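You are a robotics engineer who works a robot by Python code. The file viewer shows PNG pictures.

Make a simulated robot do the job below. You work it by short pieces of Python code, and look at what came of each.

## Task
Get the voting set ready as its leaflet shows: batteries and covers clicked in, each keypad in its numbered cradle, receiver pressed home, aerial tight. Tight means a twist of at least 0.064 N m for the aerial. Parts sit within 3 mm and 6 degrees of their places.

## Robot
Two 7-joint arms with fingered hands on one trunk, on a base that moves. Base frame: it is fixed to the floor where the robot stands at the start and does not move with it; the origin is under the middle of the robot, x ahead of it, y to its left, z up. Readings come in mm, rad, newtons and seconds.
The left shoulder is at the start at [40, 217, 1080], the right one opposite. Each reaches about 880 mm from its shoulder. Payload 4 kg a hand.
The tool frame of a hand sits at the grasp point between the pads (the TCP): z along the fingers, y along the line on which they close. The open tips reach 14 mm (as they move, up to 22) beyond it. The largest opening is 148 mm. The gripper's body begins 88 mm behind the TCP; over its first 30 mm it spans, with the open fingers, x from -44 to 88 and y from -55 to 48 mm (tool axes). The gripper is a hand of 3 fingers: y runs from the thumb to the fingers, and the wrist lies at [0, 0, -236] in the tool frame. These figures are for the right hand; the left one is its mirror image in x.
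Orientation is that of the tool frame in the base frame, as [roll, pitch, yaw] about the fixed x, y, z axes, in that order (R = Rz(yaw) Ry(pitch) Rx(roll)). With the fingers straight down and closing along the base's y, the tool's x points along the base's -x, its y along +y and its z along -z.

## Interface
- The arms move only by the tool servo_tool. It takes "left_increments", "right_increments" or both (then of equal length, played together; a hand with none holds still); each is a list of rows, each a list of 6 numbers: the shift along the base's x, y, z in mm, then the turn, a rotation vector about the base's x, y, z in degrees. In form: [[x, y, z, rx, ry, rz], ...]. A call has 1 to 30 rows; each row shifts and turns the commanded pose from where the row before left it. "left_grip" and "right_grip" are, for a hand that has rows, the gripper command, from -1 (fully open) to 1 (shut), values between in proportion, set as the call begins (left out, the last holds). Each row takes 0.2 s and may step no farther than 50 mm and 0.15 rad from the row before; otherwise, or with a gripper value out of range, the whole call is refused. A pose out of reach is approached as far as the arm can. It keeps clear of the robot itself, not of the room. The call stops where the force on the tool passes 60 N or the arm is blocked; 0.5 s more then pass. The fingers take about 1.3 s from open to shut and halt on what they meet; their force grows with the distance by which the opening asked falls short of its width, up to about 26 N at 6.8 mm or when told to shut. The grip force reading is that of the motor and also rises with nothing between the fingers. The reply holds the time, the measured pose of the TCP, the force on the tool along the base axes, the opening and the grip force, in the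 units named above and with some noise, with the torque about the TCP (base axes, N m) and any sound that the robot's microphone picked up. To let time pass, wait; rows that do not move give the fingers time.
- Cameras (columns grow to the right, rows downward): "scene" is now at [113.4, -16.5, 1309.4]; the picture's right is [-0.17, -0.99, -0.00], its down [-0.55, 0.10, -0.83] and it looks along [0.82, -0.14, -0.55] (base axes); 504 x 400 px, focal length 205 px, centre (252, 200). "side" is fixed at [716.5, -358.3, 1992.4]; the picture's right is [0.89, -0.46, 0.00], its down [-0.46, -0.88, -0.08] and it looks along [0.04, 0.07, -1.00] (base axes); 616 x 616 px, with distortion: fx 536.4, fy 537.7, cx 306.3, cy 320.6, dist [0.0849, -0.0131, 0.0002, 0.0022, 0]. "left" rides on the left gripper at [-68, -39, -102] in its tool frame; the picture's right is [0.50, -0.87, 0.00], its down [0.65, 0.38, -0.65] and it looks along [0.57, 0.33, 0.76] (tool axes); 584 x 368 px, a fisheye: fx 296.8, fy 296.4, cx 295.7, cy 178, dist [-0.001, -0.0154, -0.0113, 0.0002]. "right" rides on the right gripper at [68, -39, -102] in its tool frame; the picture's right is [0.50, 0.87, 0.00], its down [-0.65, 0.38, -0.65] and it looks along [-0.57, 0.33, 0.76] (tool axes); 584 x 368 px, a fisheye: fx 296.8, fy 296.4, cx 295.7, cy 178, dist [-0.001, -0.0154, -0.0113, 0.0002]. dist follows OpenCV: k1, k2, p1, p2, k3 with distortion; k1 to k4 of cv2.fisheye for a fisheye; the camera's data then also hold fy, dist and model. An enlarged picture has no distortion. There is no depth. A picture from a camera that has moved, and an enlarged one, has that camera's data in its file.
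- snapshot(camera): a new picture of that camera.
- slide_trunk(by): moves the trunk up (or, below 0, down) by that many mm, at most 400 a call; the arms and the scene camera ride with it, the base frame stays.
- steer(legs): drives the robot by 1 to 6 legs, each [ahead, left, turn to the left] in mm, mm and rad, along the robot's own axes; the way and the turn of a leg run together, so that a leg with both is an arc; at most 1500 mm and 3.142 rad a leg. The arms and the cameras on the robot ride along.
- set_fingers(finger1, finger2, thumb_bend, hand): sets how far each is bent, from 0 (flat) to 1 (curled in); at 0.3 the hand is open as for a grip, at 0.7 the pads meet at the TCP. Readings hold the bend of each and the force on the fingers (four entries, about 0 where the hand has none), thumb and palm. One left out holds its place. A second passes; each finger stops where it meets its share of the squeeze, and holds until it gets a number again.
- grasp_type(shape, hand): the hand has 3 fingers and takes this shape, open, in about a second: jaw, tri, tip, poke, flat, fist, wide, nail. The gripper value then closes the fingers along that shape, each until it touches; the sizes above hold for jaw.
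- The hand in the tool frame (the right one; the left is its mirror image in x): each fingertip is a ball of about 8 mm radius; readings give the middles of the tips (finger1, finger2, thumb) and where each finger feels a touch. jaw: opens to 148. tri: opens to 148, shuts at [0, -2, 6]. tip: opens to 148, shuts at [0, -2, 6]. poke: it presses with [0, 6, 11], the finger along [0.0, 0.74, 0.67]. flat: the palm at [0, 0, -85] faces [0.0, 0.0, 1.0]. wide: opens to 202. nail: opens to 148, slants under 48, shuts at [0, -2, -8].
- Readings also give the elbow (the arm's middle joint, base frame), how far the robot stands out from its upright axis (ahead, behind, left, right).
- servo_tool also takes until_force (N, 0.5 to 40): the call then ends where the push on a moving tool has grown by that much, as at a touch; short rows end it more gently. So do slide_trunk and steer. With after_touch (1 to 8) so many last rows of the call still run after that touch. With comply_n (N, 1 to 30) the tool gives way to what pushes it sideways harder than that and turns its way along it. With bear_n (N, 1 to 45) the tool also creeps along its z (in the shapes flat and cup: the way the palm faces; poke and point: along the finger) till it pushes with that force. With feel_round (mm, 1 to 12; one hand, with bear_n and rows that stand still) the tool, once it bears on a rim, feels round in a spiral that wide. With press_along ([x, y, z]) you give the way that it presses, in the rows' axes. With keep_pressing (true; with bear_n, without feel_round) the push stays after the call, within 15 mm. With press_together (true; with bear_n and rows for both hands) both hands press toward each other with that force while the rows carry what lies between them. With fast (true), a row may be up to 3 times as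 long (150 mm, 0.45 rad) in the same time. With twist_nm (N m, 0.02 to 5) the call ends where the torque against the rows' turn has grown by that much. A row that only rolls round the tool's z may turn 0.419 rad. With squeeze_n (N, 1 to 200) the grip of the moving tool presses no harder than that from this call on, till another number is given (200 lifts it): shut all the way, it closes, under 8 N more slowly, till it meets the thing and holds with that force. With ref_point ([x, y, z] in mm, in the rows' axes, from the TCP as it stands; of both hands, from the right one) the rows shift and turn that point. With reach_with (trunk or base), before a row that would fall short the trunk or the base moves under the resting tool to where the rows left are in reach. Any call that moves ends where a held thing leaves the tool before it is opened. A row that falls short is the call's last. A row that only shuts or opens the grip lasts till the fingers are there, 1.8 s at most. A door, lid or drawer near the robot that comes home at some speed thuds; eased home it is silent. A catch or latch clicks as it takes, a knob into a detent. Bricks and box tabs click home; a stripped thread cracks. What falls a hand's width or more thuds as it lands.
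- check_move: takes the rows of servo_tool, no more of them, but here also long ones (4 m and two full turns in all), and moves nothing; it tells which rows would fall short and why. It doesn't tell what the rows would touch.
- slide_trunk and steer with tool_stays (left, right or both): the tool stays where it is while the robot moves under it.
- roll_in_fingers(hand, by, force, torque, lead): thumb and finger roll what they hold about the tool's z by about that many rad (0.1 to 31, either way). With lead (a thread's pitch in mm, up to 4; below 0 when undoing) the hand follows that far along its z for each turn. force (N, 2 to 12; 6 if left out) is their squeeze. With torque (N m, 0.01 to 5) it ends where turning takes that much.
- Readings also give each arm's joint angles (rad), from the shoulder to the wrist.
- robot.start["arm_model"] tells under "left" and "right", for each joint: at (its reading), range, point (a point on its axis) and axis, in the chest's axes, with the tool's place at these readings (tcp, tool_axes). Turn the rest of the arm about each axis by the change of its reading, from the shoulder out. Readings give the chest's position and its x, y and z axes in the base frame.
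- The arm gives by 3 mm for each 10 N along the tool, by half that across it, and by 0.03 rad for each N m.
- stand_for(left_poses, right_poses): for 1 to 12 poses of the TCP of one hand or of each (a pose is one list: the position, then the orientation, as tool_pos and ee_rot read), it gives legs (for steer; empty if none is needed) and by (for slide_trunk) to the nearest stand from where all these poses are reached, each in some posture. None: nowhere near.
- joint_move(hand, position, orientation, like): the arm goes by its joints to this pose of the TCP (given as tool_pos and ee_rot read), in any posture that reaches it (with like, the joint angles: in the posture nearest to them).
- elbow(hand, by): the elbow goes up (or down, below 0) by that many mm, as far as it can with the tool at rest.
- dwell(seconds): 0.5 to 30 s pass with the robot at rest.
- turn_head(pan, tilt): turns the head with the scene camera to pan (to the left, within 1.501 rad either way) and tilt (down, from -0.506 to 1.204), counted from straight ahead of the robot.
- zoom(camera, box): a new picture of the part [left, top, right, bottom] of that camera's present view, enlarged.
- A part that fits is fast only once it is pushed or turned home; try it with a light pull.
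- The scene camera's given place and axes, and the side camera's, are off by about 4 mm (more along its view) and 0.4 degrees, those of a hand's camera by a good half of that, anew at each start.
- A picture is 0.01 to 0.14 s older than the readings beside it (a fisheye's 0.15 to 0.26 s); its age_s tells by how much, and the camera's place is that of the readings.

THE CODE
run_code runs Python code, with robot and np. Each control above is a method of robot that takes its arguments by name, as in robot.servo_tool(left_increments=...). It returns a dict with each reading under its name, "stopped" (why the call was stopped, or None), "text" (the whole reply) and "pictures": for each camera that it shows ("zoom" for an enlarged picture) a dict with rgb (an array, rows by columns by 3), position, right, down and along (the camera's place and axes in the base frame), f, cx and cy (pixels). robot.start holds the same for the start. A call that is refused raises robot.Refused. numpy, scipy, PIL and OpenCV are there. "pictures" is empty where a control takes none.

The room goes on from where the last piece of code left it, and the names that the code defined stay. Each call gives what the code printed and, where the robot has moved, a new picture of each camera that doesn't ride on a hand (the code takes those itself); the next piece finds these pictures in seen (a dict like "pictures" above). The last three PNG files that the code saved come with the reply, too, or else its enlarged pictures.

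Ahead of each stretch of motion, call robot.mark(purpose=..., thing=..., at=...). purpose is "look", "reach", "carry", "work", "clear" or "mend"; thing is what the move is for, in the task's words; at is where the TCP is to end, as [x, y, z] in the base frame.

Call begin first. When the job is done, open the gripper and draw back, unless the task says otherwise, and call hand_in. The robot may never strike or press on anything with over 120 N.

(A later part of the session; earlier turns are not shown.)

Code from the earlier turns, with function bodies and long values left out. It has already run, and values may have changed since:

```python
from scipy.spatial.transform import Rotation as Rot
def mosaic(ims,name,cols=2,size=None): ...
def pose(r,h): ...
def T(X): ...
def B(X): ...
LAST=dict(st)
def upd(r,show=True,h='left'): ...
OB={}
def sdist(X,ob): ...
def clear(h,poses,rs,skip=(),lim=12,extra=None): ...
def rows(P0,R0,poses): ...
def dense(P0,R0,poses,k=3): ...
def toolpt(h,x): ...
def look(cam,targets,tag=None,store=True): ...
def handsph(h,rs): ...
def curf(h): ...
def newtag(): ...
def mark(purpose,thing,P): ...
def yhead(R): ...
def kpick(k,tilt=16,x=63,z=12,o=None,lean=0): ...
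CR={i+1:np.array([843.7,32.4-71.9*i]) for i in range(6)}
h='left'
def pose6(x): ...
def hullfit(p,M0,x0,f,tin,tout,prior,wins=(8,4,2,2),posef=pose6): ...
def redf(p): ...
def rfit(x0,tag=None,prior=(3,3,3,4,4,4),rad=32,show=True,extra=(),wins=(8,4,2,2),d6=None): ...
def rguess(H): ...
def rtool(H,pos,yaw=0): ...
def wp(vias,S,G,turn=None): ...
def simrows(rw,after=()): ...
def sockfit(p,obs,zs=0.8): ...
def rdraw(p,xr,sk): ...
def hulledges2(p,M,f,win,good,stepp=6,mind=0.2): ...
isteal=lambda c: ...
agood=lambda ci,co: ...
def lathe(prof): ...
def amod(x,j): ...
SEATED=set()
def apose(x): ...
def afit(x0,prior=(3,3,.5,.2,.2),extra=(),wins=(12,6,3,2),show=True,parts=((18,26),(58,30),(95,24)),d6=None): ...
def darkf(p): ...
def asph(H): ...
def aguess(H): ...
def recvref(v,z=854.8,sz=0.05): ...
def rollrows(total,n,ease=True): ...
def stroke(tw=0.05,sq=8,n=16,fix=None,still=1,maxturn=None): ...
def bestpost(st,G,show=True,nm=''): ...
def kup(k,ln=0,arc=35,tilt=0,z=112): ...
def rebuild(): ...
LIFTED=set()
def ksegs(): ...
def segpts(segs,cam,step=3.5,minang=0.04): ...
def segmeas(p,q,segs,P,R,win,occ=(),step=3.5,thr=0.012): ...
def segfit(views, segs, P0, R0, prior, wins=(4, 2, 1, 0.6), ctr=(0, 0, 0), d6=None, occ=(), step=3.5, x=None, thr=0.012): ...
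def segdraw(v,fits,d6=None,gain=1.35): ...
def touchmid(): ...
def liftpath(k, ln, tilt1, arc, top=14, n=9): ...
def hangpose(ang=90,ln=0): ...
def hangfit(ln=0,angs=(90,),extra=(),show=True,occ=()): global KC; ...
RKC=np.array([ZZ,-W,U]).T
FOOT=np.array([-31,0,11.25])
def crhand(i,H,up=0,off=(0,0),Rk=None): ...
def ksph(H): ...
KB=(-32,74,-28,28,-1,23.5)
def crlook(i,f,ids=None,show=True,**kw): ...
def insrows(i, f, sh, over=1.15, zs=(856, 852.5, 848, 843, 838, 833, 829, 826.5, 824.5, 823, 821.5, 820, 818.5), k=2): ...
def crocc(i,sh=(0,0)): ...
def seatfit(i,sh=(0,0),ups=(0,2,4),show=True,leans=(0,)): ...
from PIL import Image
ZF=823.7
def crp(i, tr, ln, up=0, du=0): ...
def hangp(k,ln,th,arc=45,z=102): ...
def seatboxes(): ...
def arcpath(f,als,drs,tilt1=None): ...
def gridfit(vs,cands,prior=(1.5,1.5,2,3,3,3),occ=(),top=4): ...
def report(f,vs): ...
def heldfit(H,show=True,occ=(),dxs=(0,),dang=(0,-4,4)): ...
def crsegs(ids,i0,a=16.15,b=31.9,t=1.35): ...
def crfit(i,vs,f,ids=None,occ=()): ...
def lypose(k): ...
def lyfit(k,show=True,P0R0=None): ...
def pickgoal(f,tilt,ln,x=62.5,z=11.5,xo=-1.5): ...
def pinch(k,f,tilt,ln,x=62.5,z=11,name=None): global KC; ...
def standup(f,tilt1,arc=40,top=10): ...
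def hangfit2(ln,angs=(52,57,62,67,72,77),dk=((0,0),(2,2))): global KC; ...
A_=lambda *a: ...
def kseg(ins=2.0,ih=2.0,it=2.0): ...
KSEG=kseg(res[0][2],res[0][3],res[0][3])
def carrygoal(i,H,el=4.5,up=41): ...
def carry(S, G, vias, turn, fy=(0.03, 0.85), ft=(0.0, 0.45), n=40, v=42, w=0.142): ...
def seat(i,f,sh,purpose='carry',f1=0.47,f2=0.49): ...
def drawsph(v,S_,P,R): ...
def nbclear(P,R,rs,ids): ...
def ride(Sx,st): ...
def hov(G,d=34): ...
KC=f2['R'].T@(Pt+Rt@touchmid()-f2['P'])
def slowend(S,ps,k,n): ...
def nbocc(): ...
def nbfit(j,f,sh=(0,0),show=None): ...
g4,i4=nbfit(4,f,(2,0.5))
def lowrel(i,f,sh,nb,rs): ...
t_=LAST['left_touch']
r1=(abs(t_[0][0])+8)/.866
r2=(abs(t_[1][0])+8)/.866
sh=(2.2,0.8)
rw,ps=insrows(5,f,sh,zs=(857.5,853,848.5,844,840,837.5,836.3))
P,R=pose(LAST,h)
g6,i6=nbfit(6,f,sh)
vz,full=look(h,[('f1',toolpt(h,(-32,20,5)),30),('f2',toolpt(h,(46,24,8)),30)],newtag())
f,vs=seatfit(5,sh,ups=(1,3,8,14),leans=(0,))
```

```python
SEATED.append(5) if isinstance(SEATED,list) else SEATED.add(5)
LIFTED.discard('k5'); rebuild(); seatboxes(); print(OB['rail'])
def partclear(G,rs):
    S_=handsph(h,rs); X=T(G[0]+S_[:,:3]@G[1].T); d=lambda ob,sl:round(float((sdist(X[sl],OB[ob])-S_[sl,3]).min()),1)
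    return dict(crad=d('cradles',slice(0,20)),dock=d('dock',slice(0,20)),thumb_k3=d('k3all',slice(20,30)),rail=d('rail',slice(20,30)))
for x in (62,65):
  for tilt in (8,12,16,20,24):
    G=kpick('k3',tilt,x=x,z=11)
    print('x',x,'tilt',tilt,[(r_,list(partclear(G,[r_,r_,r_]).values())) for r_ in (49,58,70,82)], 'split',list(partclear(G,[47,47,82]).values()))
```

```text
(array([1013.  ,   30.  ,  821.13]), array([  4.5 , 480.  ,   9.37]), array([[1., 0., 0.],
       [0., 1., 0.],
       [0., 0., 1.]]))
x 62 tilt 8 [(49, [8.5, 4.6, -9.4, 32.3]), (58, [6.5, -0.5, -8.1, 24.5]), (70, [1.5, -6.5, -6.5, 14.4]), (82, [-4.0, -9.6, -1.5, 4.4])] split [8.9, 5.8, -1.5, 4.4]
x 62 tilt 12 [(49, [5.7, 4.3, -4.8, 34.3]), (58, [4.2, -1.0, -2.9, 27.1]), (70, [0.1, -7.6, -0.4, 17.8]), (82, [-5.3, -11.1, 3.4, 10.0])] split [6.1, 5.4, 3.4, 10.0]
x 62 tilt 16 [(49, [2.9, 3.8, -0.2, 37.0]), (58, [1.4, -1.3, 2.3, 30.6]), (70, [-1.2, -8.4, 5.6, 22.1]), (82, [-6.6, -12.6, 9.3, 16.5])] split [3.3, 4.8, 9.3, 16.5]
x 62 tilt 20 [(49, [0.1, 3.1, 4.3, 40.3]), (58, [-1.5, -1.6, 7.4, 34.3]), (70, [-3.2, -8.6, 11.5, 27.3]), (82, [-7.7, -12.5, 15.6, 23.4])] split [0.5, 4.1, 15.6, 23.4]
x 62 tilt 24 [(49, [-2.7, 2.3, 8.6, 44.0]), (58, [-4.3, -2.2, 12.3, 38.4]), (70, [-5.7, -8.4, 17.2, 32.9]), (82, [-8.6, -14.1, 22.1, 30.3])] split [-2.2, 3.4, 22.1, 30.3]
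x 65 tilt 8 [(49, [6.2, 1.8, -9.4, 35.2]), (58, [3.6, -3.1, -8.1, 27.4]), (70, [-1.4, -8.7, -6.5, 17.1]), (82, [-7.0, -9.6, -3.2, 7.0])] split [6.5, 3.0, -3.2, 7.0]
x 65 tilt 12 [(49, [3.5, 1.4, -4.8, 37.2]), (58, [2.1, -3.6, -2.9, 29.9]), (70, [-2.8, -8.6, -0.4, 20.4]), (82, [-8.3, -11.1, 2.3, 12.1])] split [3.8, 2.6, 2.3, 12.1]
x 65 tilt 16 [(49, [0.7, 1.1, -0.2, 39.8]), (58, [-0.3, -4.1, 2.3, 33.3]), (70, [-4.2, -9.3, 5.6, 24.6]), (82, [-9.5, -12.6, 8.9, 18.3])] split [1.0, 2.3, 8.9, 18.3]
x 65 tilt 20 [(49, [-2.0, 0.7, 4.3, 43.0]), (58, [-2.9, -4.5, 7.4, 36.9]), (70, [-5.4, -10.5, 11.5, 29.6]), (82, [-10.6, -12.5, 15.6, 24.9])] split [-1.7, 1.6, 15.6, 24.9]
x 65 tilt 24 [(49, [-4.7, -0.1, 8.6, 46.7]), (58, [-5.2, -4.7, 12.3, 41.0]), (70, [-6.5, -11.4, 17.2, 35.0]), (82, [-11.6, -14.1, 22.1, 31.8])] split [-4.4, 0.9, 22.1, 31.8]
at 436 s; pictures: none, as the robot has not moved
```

```python
S=pose(LAST,h); ps1=[(S[0]+B([0,0,9]),S[1]),(S[0]+B([1,1,28]),S[1]),(S[0]+B([3,5,42]),S[1])]
mark('clear','keypad 5',ps1[-1][0]); r=upd(robot.servo_tool(left_increments=rows(*S,ps1)))
f,vs=seatfit(5,sh,ups=(2,),leans=(0,-1.5,1.5)); g4,i4=nbfit(4,f,sh); g6,i6=nbfit(6,f,sh)
Gp=kpick('k3',12,x=62,z=11); G=hov(Gp,36); S=pose(LAST,h)
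rw,ps=carry(S,G,[(880,-170,978),(912,-60,950),(908,0,900)],167,fy=(0.0,0.97),ft=(0.0,0.9),v=40)
dn=dense(*S,ps); print(clear(h,dn,curf(h),lim=30),robot.check_move(left_increments=rw)['text'][:30]); simrows(rw,after=[(Gp,[],None),(hangp('k3',0,26,arc=30),[],None),(crp(3,0,0,up=38),[(900,-60,960)],None)])
```

```text
t 437.1 stop None | left tcp [ 827.9  -256.19  974.8 ] y-heading 4.0 tilt 10.4 F [-0.48  0.67  0.2 ] w 54.8 gf 0.1
   q [1.47, 0.73, -1.574, 1.309, -2.365, 1.782, -2.197] elb [ 707.    5. 1235.] bend [0.56, 0.46, 0.5] ff [0.1, 0.1, 0.0, 0.0, 0.0, 0.1] tips [[-29.7, 17.4, 6.8], [45.2, 26.2, 6.8], [-0.7, -46.0, 5.7]]
   extra {"left joints allow a turn about the tool's z of": [0.873, -5.411]}
[199, 202, 191] of 349 foot [ 845.2 -254.5  824.8] top [ 844.9 -255.2  928.8] lean [-0.2 -0.4] keys face 180.4 sd [0.29 0.32 0.52 0.26 0.27 0.16]
seated 4 [156, 157, 156, 152, 155, 154, 151, 162, 149] of 279 foot-CR [ 2.1  1.5 -0.5] top-CR [ 2.   0.3 -0.5] sd [0.31 0.74 0.62]
seated 6 [143, 142, 77, 141, 150, 148, 138, 144, 142] of 196 foot-CR [2.7 1.  1.4] top-CR [1.7 0.4 1.4] sd [0.53 0.28 0.63]
23 rows, max step 17 mm 0.139 rad
{'dock': (29.7, 68, 10), 'cradles': (16.5, 68, 11), 'k3h': (16.9, 68, 0), 'k3all': (16.9, 68, 0)} every row is in reach
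left fin
  sim [ 0.77  1.19 -0.96  1.29 -2.35  1.43  0.34] e0 lf151 mg0.51 ew208 [ 671.  208. 1163.]
   0      [ 0.72  1.14 -0.95  1.22 -2.34  1.35  0.35] e0 lf161 mg0.51 sp0.04 [ 669.  199. 1145.]
   1      [ 0.75  1.29 -0.91  1.5  -2.51  1.33  0.56] e0 lf163 mg0.35 sp0.09 [ 665.  237. 1186.]
   2      [ 1.14  0.98 -1.06  1.27 -2.51  2.02  0.38] e0 lf146 mg0.32 sp0.16 [ 700.  116. 1185.]
at 437 s; pictures: scene, side, a.png
```

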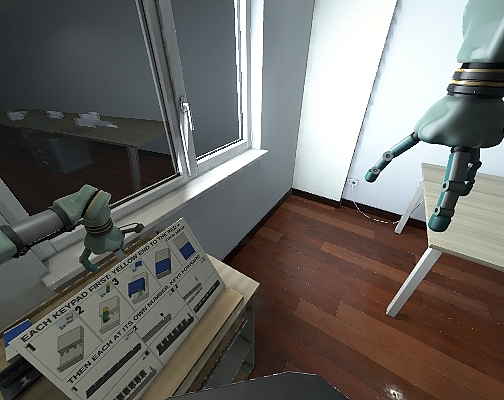

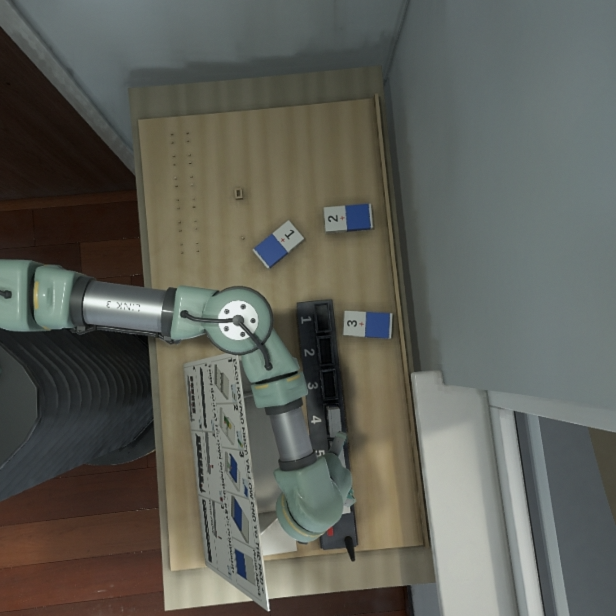

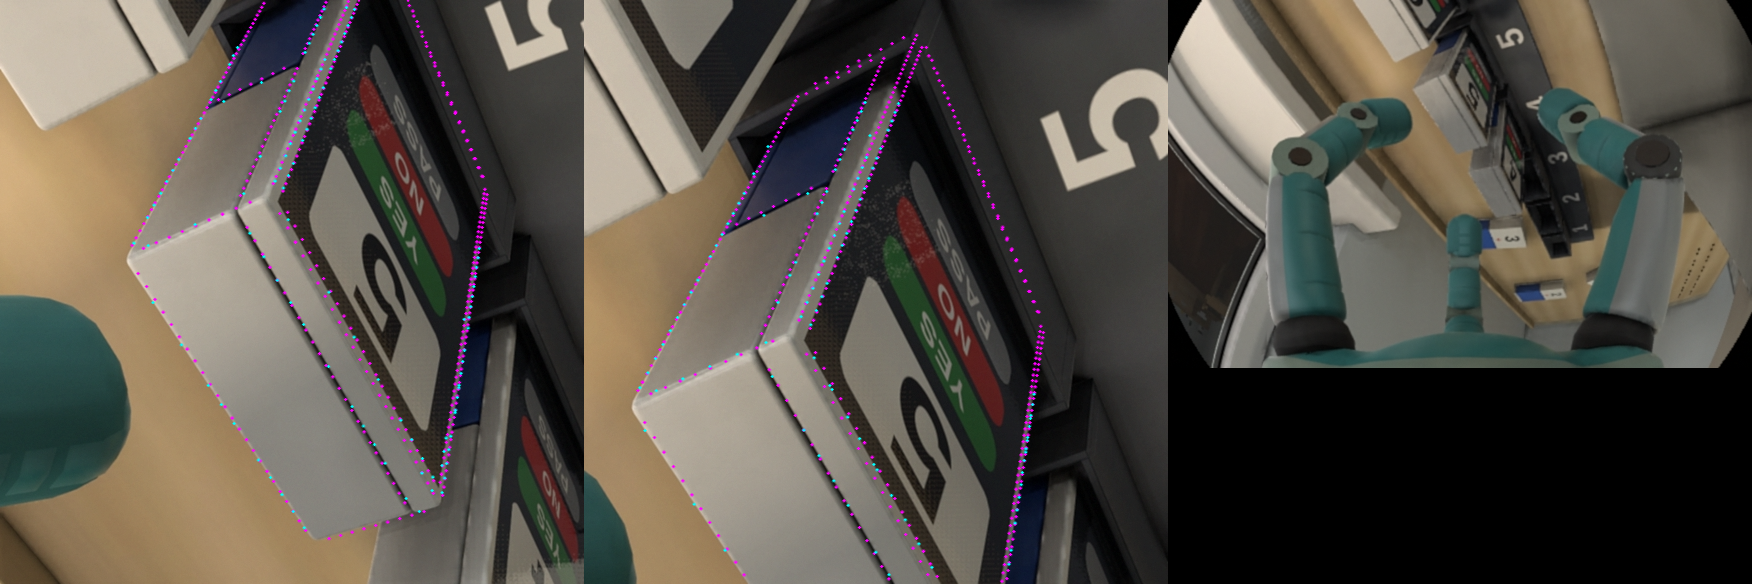

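```python
mark('reach','keypad 3',Gp[0]); r=upd(robot.servo_tool(left_increments=rw))
r=upd(robot.set_fingers(finger1=0.48,finger2=0.485,thumb_bend=0.27,hand='left'))
f,vs=lyfit('k3'); Gp=pickgoal(f,12,0,x=62.5,z=11.5); print(T(Gp[0]),T(f['S'][0]))
dlt=f['P']-lypose('k3')[0]; print(partclear((Gp[0]-dlt,Gp[1]),curf(h)))
g,cv_=crlook(1,None,ids=[1,2])
```

```text
t 442.3 stop None | left tcp [919.4  12.2 870.5] y-heading 170.9 tilt 11.7 F [-0.45  0.04 -0.6 ] w 54.8 gf 0.0
   q [0.763, 1.213, -0.944, 1.333, -2.349, 1.443, 0.349] elb [ 671.  214. 1166.] bend [0.56, 0.46, 0.5] ff [0.0, 0.1, 0.1, 0.0, 0.0, 0.1] tips [[-29.7, 17.4, 6.8], [45.2, 26.2, 6.8], [-0.7, -46.0, 5.7]]
   extra {"left joints allow a turn about the tool's z of": [3.491, -2.967]}
t 443.7 stop None | left tcp [919.02  12.05 870.2 ] y-heading 170.8 tilt 11.7 F [-0.13  0.06  0.3 ] w 84.7 gf 0.1
   q [0.763, 1.213, -0.944, 1.333, -2.349, 1.445, 0.349] elb [ 671.  214. 1166.] bend [0.48, 0.48, 0.45] ff [0.1, 0.1, 0.1, 0.0, 0.0, 0.0] tips [[-42.1, 23.3, 6.0], [43.2, 24.4, 5.8], [-0.6, -65.6, 8.2]]
   extra {'left_mean force': [0.05, 0.27, -0.04], 'right_mean force': [-0.37, -0.03, 0.04]}
k3 [86, 115, 98, 89, 118, 123, 63, 114, 121] of 178 shift [ 0.6  0.5 -0.5] heading 170.8 sd [0.06 0.08 0.18 0.19 0.2  0.11]
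[916.48  11.86 833.59] [918.47  12.29 870.  ]
{'crad': 5.6, 'dock': 3.6, 'thumb_k3': -2.5, 'rail': 21.1}
cradle 1 [(np.float64(0.93), [0.7, 0.8, -0.1, 0.0]), (np.float64(0.93), [0.6, 0.8, -0.2, -0.0]), (np.float64(0.91), [0.7, 1.4, 0.0, 0.1]), (np.float64(0.87), [0.7, 0.2, -0.1, 0.1])]
at 444 s; pictures: scene, side, a.png, b.png
```

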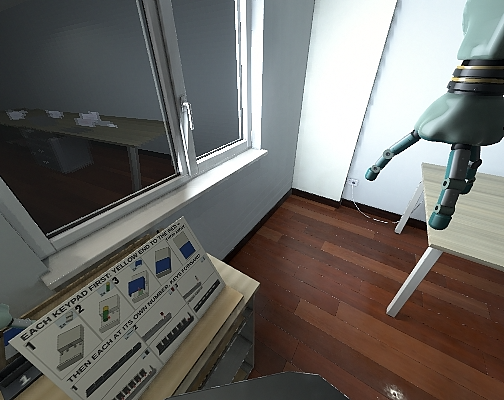

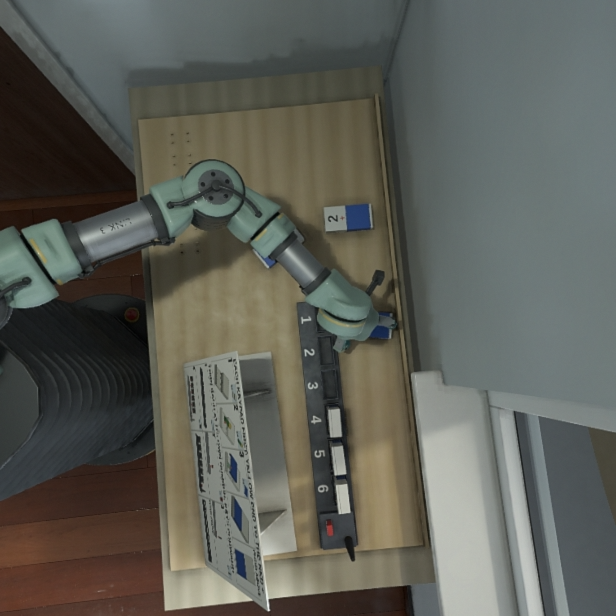

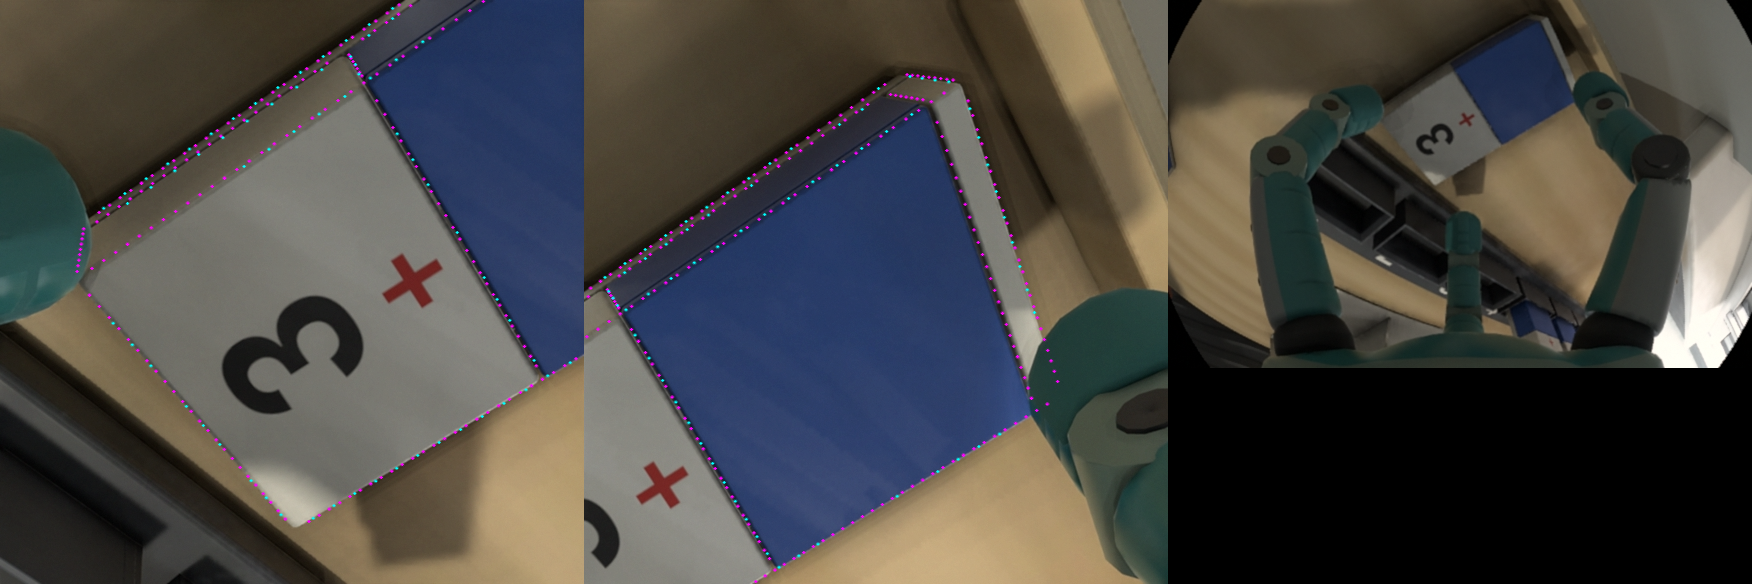

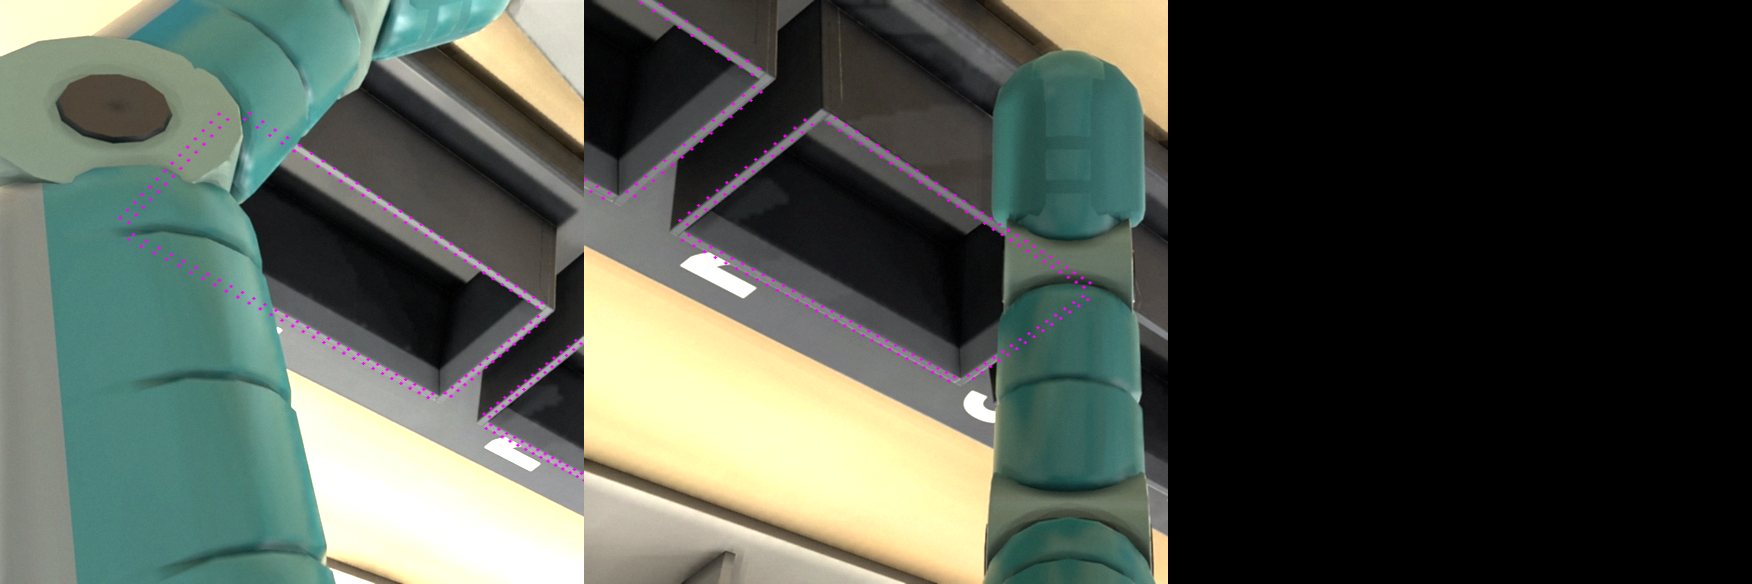

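```python
s_=robot.snapshot(camera='left'); print({k:v for k,v in s_.items() if k not in('pictures','text')}); print(s_['text'][:600])
P,R=pose(LAST,h); vz,full=look(h,[('th',toolpt(h,(0,-72,-15)),45)],newtag())
ims=[drawsph(vz[0],handsph(h,[48,49,rr])[20:27],P,R) for rr in ((65.6,8.2),(82,6),(90,4))]; mosaic(ims,'a.png',cols=3)
```

```text
{'stopped': None, 'taken': ''}
taken
at 444 s; pictures: a.png
```

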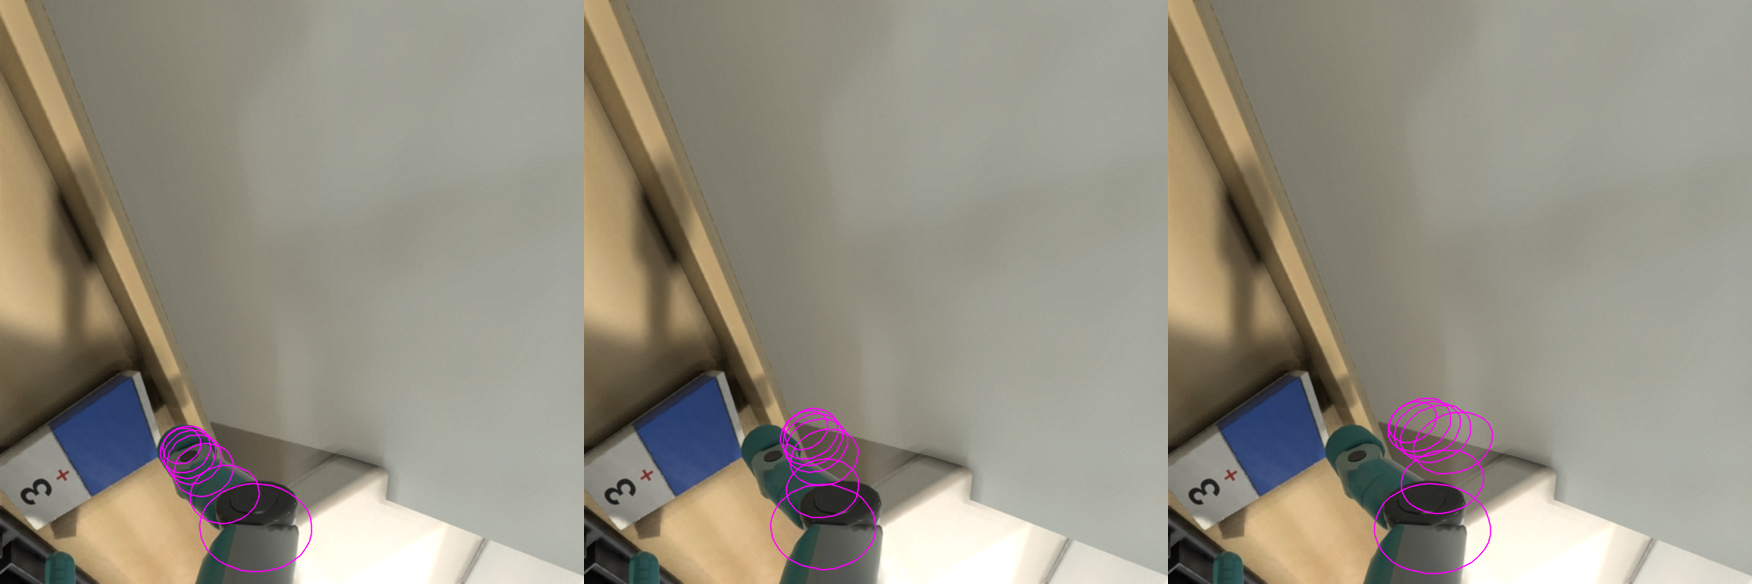

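```python
for tl in (14,15,16,17):
    Gp=pickgoal(f,tl,0,x=62.5,z=11.5); print(tl,partclear((Gp[0]-dlt,Gp[1]),curf(h)))
f2,vs=pinch('k3',f,15.5,0,x=62.5,z=11.8)
```

```text
14 {'crad': 4.2, 'dock': 3.4, 'thumb_k3': 0.4, 'rail': 22.7}
15 {'crad': 3.5, 'dock': 3.3, 'thumb_k3': 1.8, 'rail': 23.6}
16 {'crad': 2.9, 'dock': 3.2, 'thumb_k3': 3.2, 'rail': 24.5}
17 {'crad': 2.2, 'dock': 3.1, 'thumb_k3': 4.6, 'rail': 25.5}
t 445.6 stop None | left tcp [915.79  11.51 834.4 ] y-heading 170.8 tilt 15.4 F [ 0.02  0.22 -0.2 ] w 107.0 gf 0.1
   q [0.658, 1.196, -0.929, 1.351, -2.384, 1.288, 0.475] elb [ 664.  216. 1151.] bend [0.48, 0.48, 0.3] ff [0.0, 0.0, 0.0, 0.0, 0.0, 0.1] tips [[-42.1, 23.3, 6.0], [43.2, 24.4, 5.8], [0.0, -89.6, 2.5]]
   extra {"left joints allow a turn about the tool's z of": [3.665, -2.793]}
t 446.6 stop None | left tcp [915.65  11.34 834.3 ] y-heading 170.9 tilt 15.4 F [-0.11  0.28 -0.9 ] w 98.3 gf 3.4
   q [0.656, 1.196, -0.929, 1.351, -2.384, 1.288, 0.475] elb [ 664.  216. 1151.] bend [0.54, 0.53, 0.29] ff [3.1, 3.1, 0.0, 0.0, 0.1, 0.0] tips [[-32.9, 16.9, 6.6], [34.0, 17.9, 7.4], [0.4, -91.0, 3.0]]
   extra {'left_mean force': [0.13, 0.07, -0.21], 'left_touch': [[-26.8, 16.9, 7.2], [26.7, 17.9, 6.3], None], 'right_mean force': [0.09, 0.12, -0.27]}
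k3 [91, 89, 48, 111, 112, 73, 118, 126, 74] of 174 shift [ 0.8 -1.9  0.5] heading 170.8 sd [0.05 0.08 0.16 0.18 0.16 0.1 ]
n 126 of 174 foot [993.3  -0.7 822.6] lean (u,w) deg [-80.8   9.2] keys face 197.1 contacts [array([ 62.7, -26.6,  10.8]), array([63.9, 26.9, 11.2])]
KC [63.31  0.13 11.02]
at 447 s; pictures: scene, side, a.png
```

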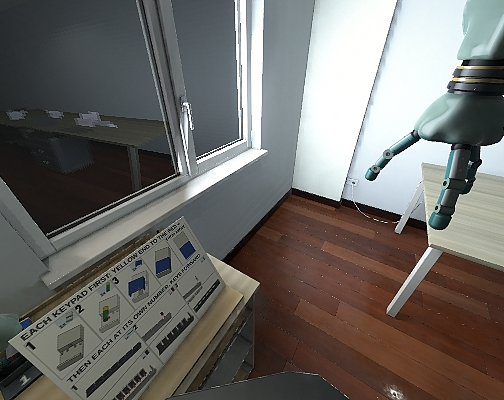

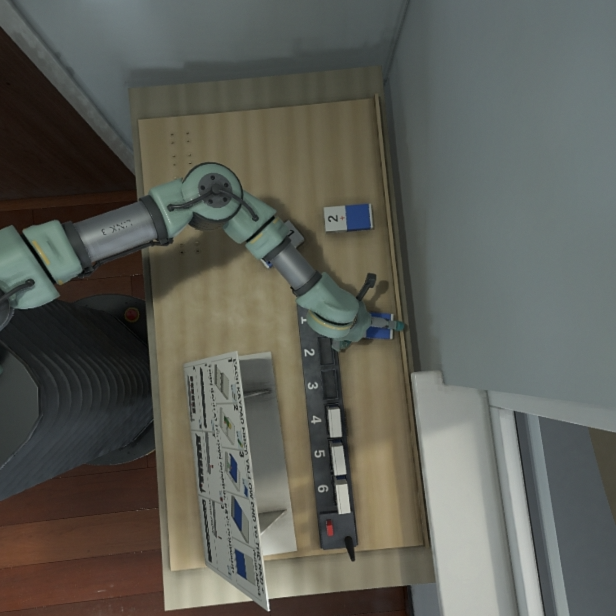

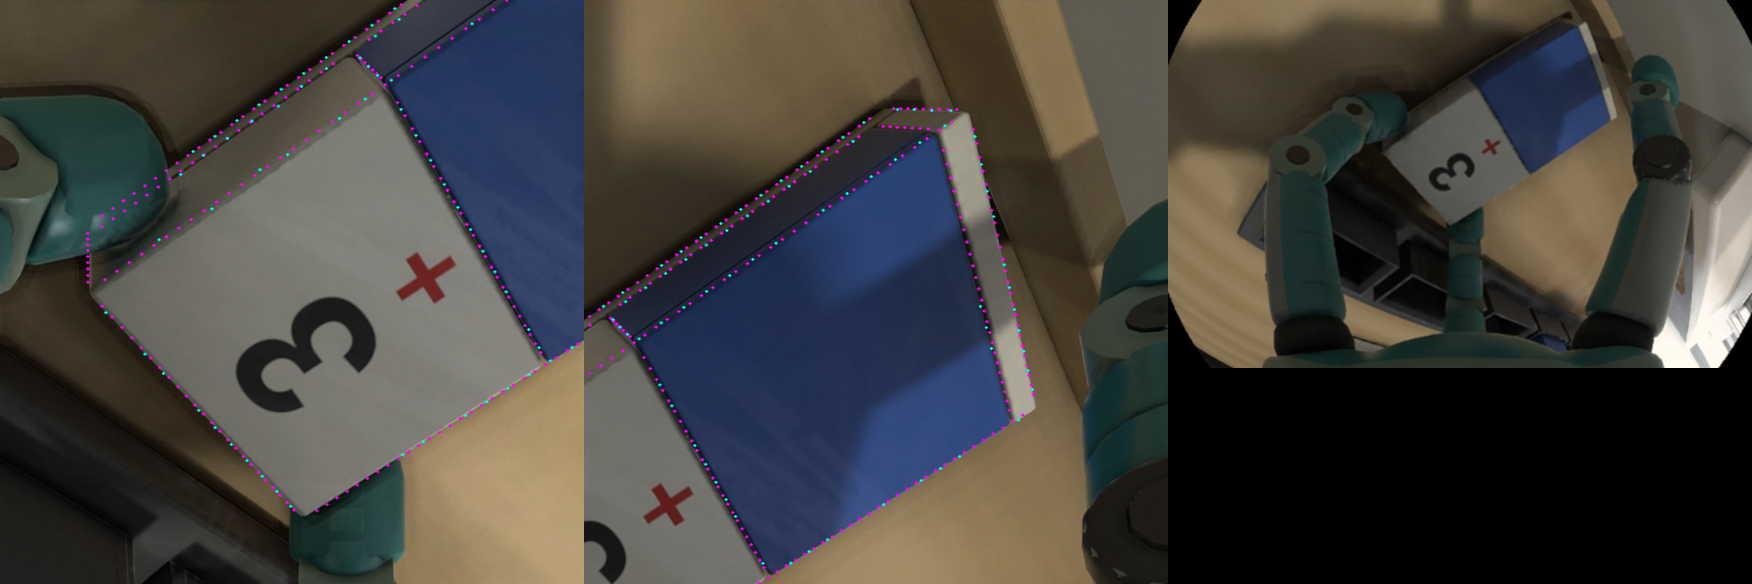

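```python
rw,ps=standup(f2,21,arc=28,top=9)
print(clear(h,dense(*f2['S'],ps),curf(h),skip=('k3',)),robot.check_move(left_increments=rw)['text'][:30]); simrows(rw)
LIFTED.add('k3'); rebuild(); seatboxes()
mark('carry','keypad 3',ps[-1][0]); r=upd(robot.servo_tool(left_increments=rw))
f,vs=hangfit2(0,angs=(60,65,70,75,80))
```

```text
{'dock': (8.8, 0, 12), 'table': (3.7, 0, 10), 'cradles': (5.9, 0, 15)} every row is in reach
left fin
  sim [ 0.82  1.26 -0.92  1.42 -2.45  1.44  0.42] e0 lf157 mg0.41 ew225 [ 670.  225. 1182.]
t 448.8 stop None | left tcp [941.81   9.25 928.6 ] y-heading 170.9 tilt 20.9 F [-0.69  0.37 -0.8 ] w 97.6 gf 2.6
   q [0.791, 1.286, -0.906, 1.466, -2.443, 1.424, 0.447] elb [ 666.  230. 1187.] bend [0.54, 0.54, 0.31] ff [2.8, 2.7, 0.0, 0.0, 0.0, 0.0] tips [[-32.6, 16.7, 6.8], [33.0, 18.4, 7.1], [0.4, -91.0, 3.0]]
   extra {'left_touch': [[-26.0, 16.8, 8.2], [27.8, 18.6, 5.6], None], "left joints allow a turn about the tool's z of": [3.491, -2.793]}
[(156, 316), (149, 316), (99, 321), (87, 309)]
n 156 of 316 foot [949.2   4.1 820.5] lean (u,w) deg [-13.7   2.8] keys face 170.6 contacts [array([ 65.4, -28.1,  13.9]), array([67.3, 25.7, 12. ])]
theta 76.0
at 449 s; pictures: scene, side, a.png
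```

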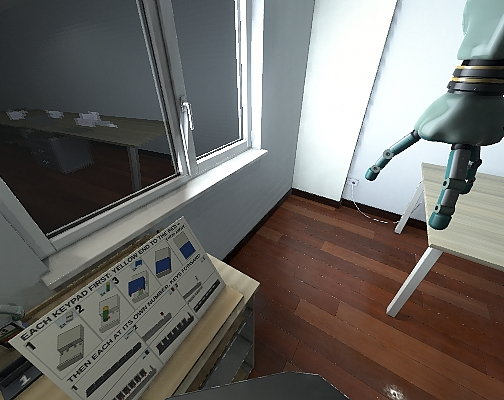

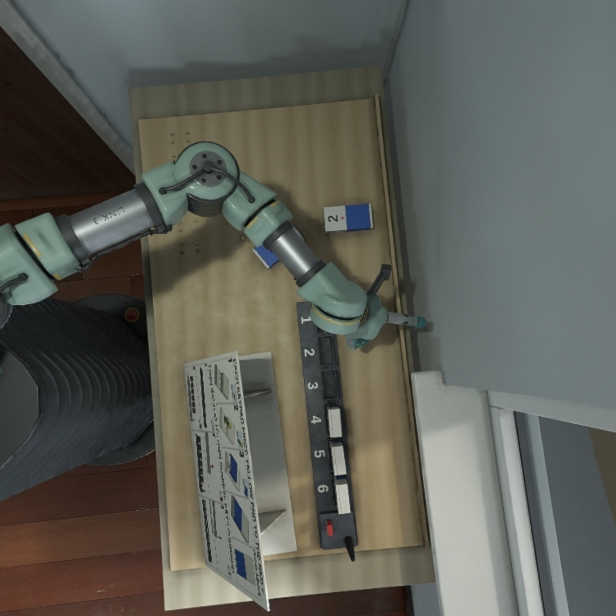

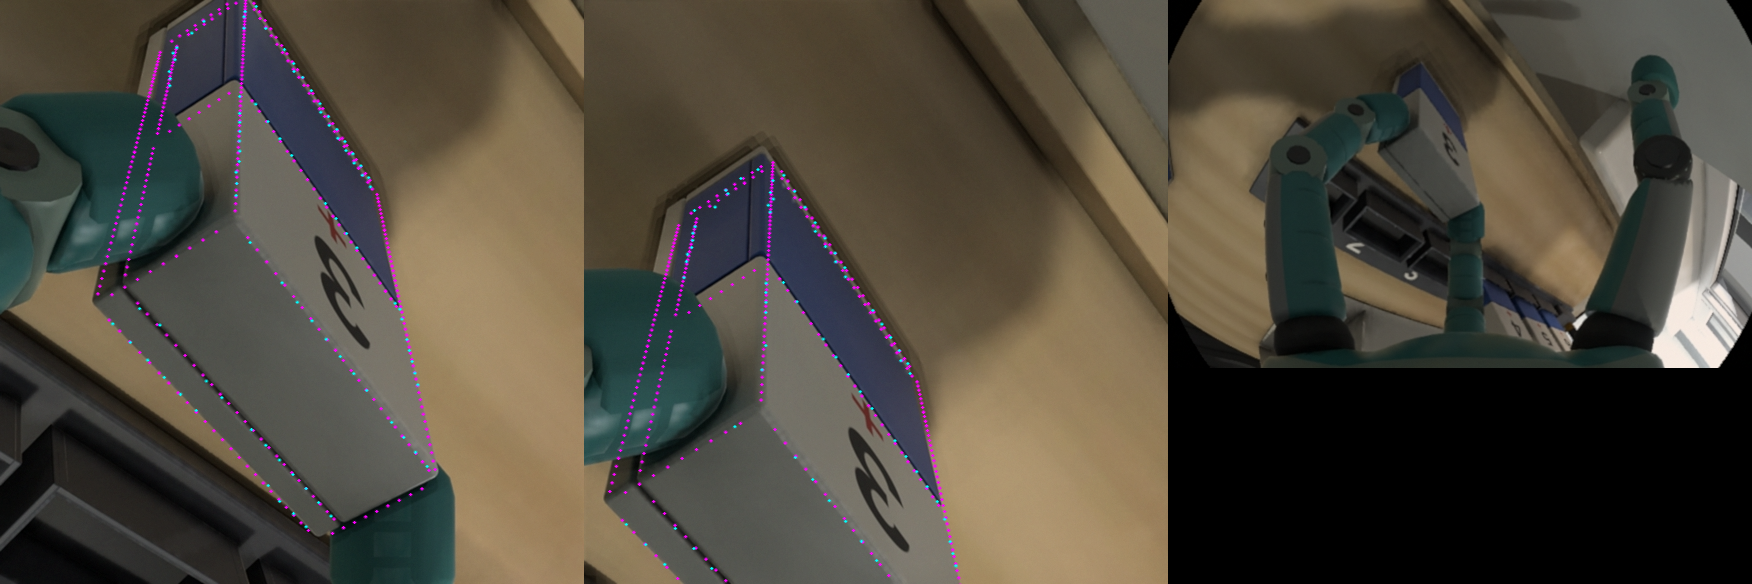

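```python
def refine(f,vs,occ=(),n=14,sd=(1.2,1.0,1.0,1.5,1.5,1.8),show=True):
    rng=np.random.default_rng(1); c=[(f['P'],f['R'])]
    for _ in range(n):
        d=rng.normal(size=6)*sd; Ra=f['R']@Rot.from_rotvec(np.radians(d[3:])).as_matrix(); c.append((f['P']+f['R']@(KC+d[:3])-Ra@KC,Ra))
    g=gridfit(vs,c,occ=occ,top=6); report(g,vs)
    if show: mosaic([segdraw(v_,[(KSEG,g)]) for v_ in vs[:2]],'a.png',cols=2)
    return g
f=refine(f,vs,n=24)
```

```text
[(198, 313), (208, 314), (204, 315), (198, 313), (213, 314), (210, 314)]
n 213 of 314 foot [949.5   8.1 823.5] lean (u,w) deg [-13.5   1.3] keys face 170.1 contacts [array([ 61.8, -26.6,  12.5]), array([65.1, 27.1, 11.1])]
at 449 s; pictures: a.png
```

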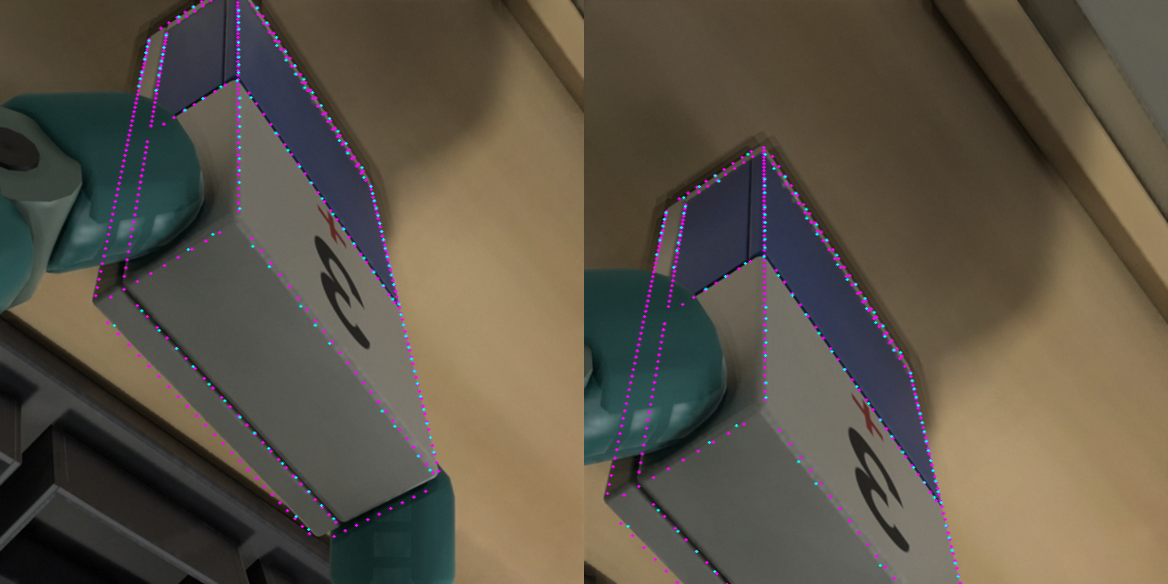

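```python
Pt,Rt=f['S']; KC=f['R'].T@(Pt+Rt@touchmid()-f['P']); H3=f['H']; S=pose(LAST,h); G=carrygoal(3,H3,el=3.0); print(T(G[0]),yhead(G[1]),T(-G[1][:,2]))
rw,ps=carry(S,G,[(918,-8,945),(888,-70,962),(860,-102,961)],9,fy=(0.05,0.9),ft=(0.05,0.8),v=28,w=0.07)
dn=dense(*S,ps); cl=clear(h,dn,curf(h),extra=ksph(H3),lim=25); ck=robot.check_move(left_increments=rw)['text'][:30]; print(cl,ck); simrows(rw,after=[(crhand(3,H3,up=15),[],None)])
if min(v_[0] for v_ in cl.values())>6 and ck.startswith('every'):
    mark('carry','keypad 3',G[0]); r=upd(robot.servo_tool(left_increments=rw))
    f,vs=heldfit(H3,dxs=(0,2),dang=(0,-3,3,-6,6),occ=nbocc(),show=False); f=refine(f,vs,occ=nbocc(),n=10); g,cv_=crlook(3,f); g4,i4=nbfit(4,f)
```

```text
[ 861.37 -110.36  965.39] 180.92320472637383 [-0.08  0.02  1.  ]
8 rows, max step 27 mm 0.068 rad
{'table': (11.5, 0, 38), 'cradles': (9.4, 23, 38), 'seat4': (14.9, 23, 38)} every row is in reach
left fin
  sim [ 1.11  1.02 -1.03  1.39 -2.55  1.98  0.48] e0 lf145 mg0.32 ew225 [ 698.  131. 1181.]
   0      [ 1.04  1.02 -1.01  1.44 -2.57  1.89  0.57] e0 lf127 mg0.29 sp0.04 [ 693.  137. 1167.]
t 451.0 stop None | left tcp [ 861.82 -113.22  966.8 ] y-heading 180.5 tilt 4.6 F [ 0.54 -1.08 -0.5 ] w 97.7 gf 1.9
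   q [1.108, 1.035, -1.028, 1.44, -2.55, 1.995, 0.501] elb [ 702.  132. 1183.] bend [0.54, 0.54, 0.31] ff [2.7, 2.7, 0.0, 0.0, 0.1, 0.1] tips [[-32.6, 16.7, 6.8], [33.0, 18.4, 7.1], [0.4, -91.0, 3.0]]
   extra {'left_touch': [[-25.9, 16.1, 6.3], [28.0, 17.3, 6.9], None], "left joints allow a turn about the tool's z of": [3.665, -2.618]}
[(183, 306), (184, 307), (176, 306), (110, 305)]
n 184 of 307 foot [ 845.1 -113.3  863.4] lean (u,w) deg [-0.8 -0.5] keys face 180.0 contacts [array([ 64.3, -26.7,  13.2]), array([64.6, 27.3, 12.6])]
[(185, 306), (175, 306), (170, 307), (174, 306), (183, 306), (177, 306)]
n 185 of 306 foot [ 845.1 -113.4  863.3] lean (u,w) deg [-0.8 -0.5] keys face 180.0 contacts [array([ 64.4, -26.7,  13.2]), array([64.7, 27.2, 12.6])]
cradle 3 [(np.float64(0.92), [-1.0, -0.5, -0.3, 0.1]), (np.float64(0.89), [-1.1, 0.1, -0.3, 0.1]), (np.float64(0.82), [3.4, -0.5, -0.2, 0.1]), (np.float64(0.81), [2.5, -0.4, 0.0, 0.1])]
seated 4 [98, 93, 94, 88, 85, 98, 54, 93, 88] of 135 foot-CR [-0.8 -2.6 -0.8] top-CR [-0.5 -1.  -0.8] sd [0.14 0.56 0.56]
at 451 s; pictures: scene, side, a.png, b.png
```

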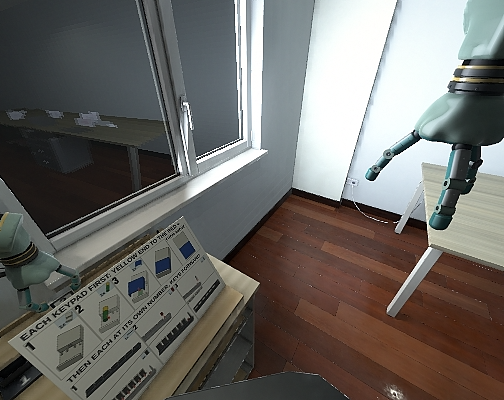

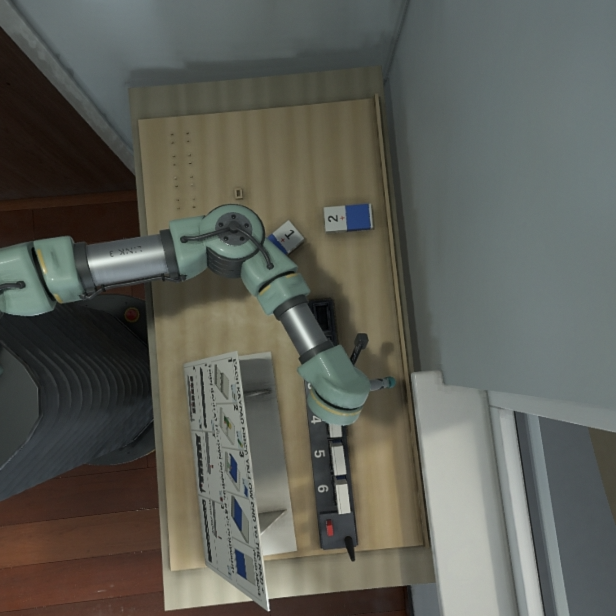

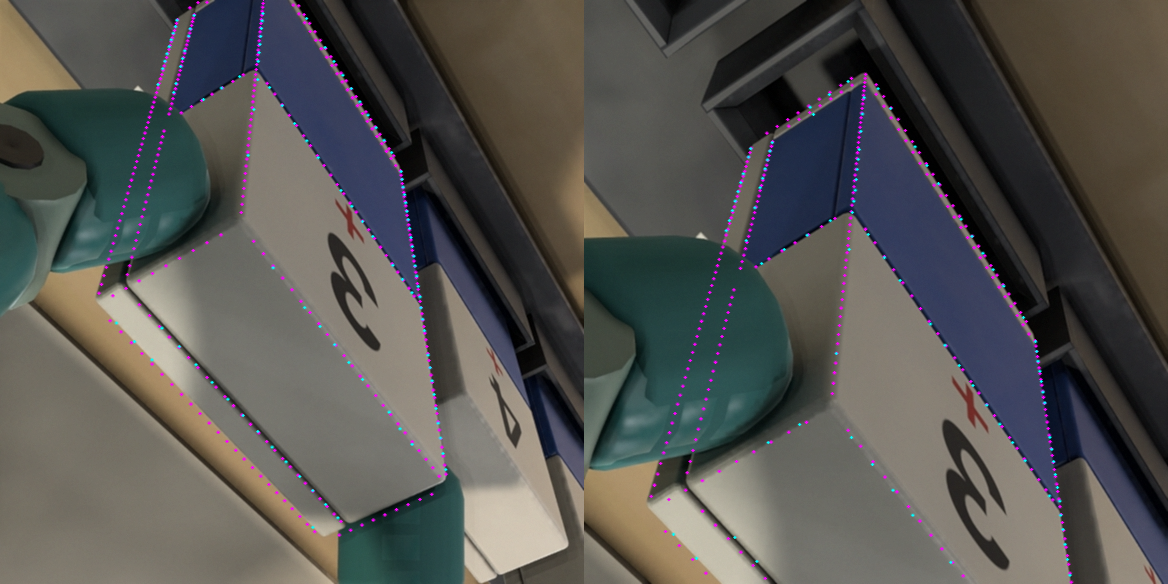

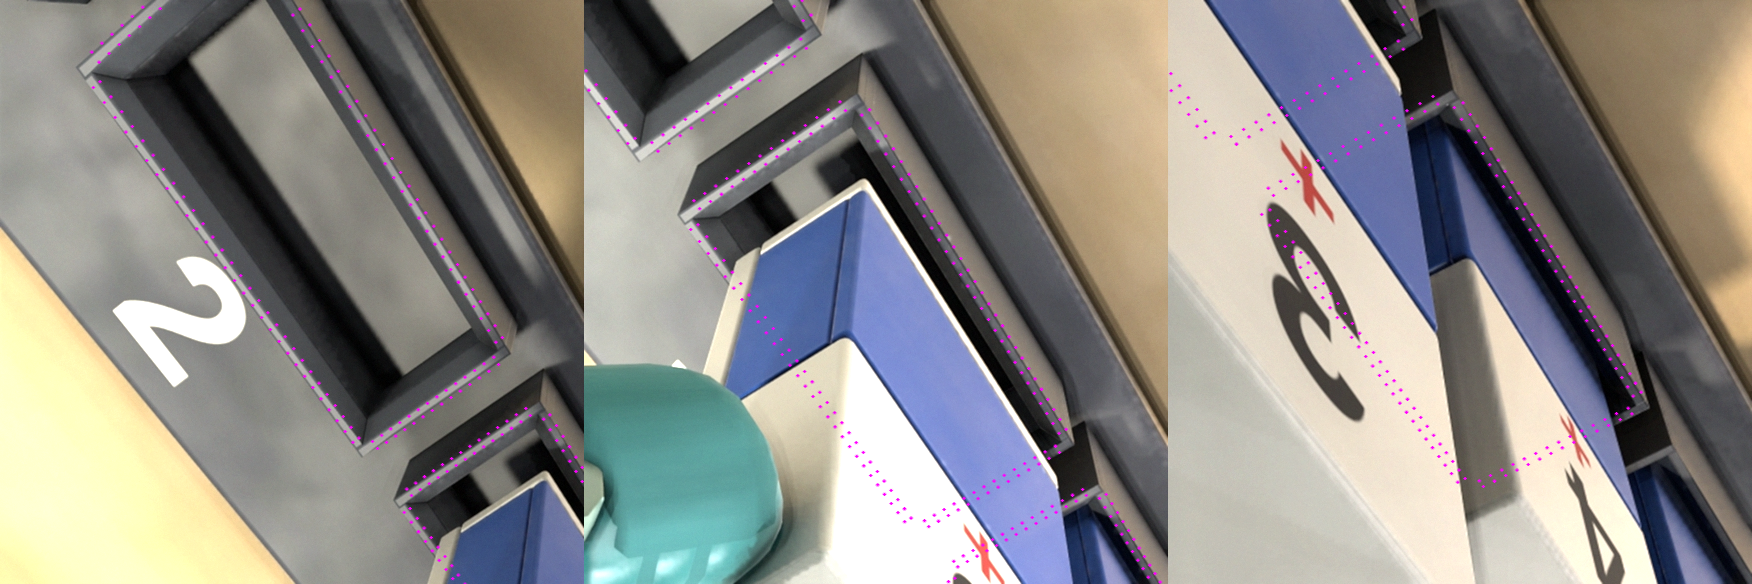

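```python
def seatnb(i,f,sh,nb,f1,f2,thumb=None,extra=1.5):
    t_=LAST['left_touch']; r1=(abs(t_[0][0])+8)/.866; r2=(abs(t_[1][0])+8)/.866; up=lowrel(i,f,sh,nb,[r1+extra,r2+extra,curf(h)[2]]); print('release height',up)
    z1=ZF+up; zs=[857.5,853]+list(853+(z1-853)*np.array([0.27,0.54,0.78,0.93,1.0])); rw,ps=insrows(i,f,sh,zs=zs)
    mark('carry','keypad %d'%i,ps[-1][0]); r=upd(robot.servo_tool(left_increments=rw,until_force=2.5))
    f,vs=seatfit(i,sh,ups=(up,up+2,up+4),leans=(0,)); Image.open('a.png').save('b.png'); d=f['foot']-[CR[i][0]+sh[0],CR[i][1]+sh[1],z1]
    if r['stopped'] is None and np.abs(d[:2]).max()<2 and abs(d[2])<2.5:
        mark('clear','keypad %d'%i,pose(LAST,h)[0]); kw={} if thumb is None else dict(thumb_bend=thumb); r=upd(robot.set_fingers(finger1=f1,finger2=f2,hand='left',**kw))
        f,vs=seatfit(i,sh,ups=(1,3,8,up+2),leans=(0,))
    else: print('not released',d)
    return f,vs
sh=(-1.1,-0.4); f,vs=seatnb(3,f,sh,[4],0.485,0.512)
```

```text
release height 11.5
t 452.6 stop stopped in row 5 (left hand): the force on the tool changed by as much as was asked; the commanded pose now lies on the row's line, as far along as the tool got | left tcp [ 861.   -110.64  953.8 ] y-heading 180.8 tilt 4.0 F [ 0.67 -0.05 -1.  ] w 97.0 gf 2.9
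   q [1.07, 1.035, -1.012, 1.426, -2.529, 1.957, 0.511] elb [ 699.  136. 1175.] bend [0.55, 0.54, 0.31] ff [3.0, 2.9, 0.0, 0.1, 0.0, 0.0] tips [[-32.4, 17.7, 5.9], [33.5, 17.2, 6.2], [0.4, -91.0, 3.0]]
   extra {'left_touch': [[-25.9, 17.3, 5.9], [27.0, 16.7, 6.2], None], "left joints allow a turn about the tool's z of": [3.665, -2.618], 'stopped in row 5 (left hand)': "the force on the tool changed by as much as was asked; the commanded pose now lies on the row's line, as far along as the tool got"}
[118, 102, 76] of 243 foot [ 842.5 -110.   842.6] top [ 845.1 -110.   946.6] lean [1.4 0. ] keys face 179.7 sd [0.13 0.16 0.52 0.23 0.17 0.14]
not released [-0.11  1.83  7.41]
at 453 s; pictures: scene, side, a.png, b.png
```

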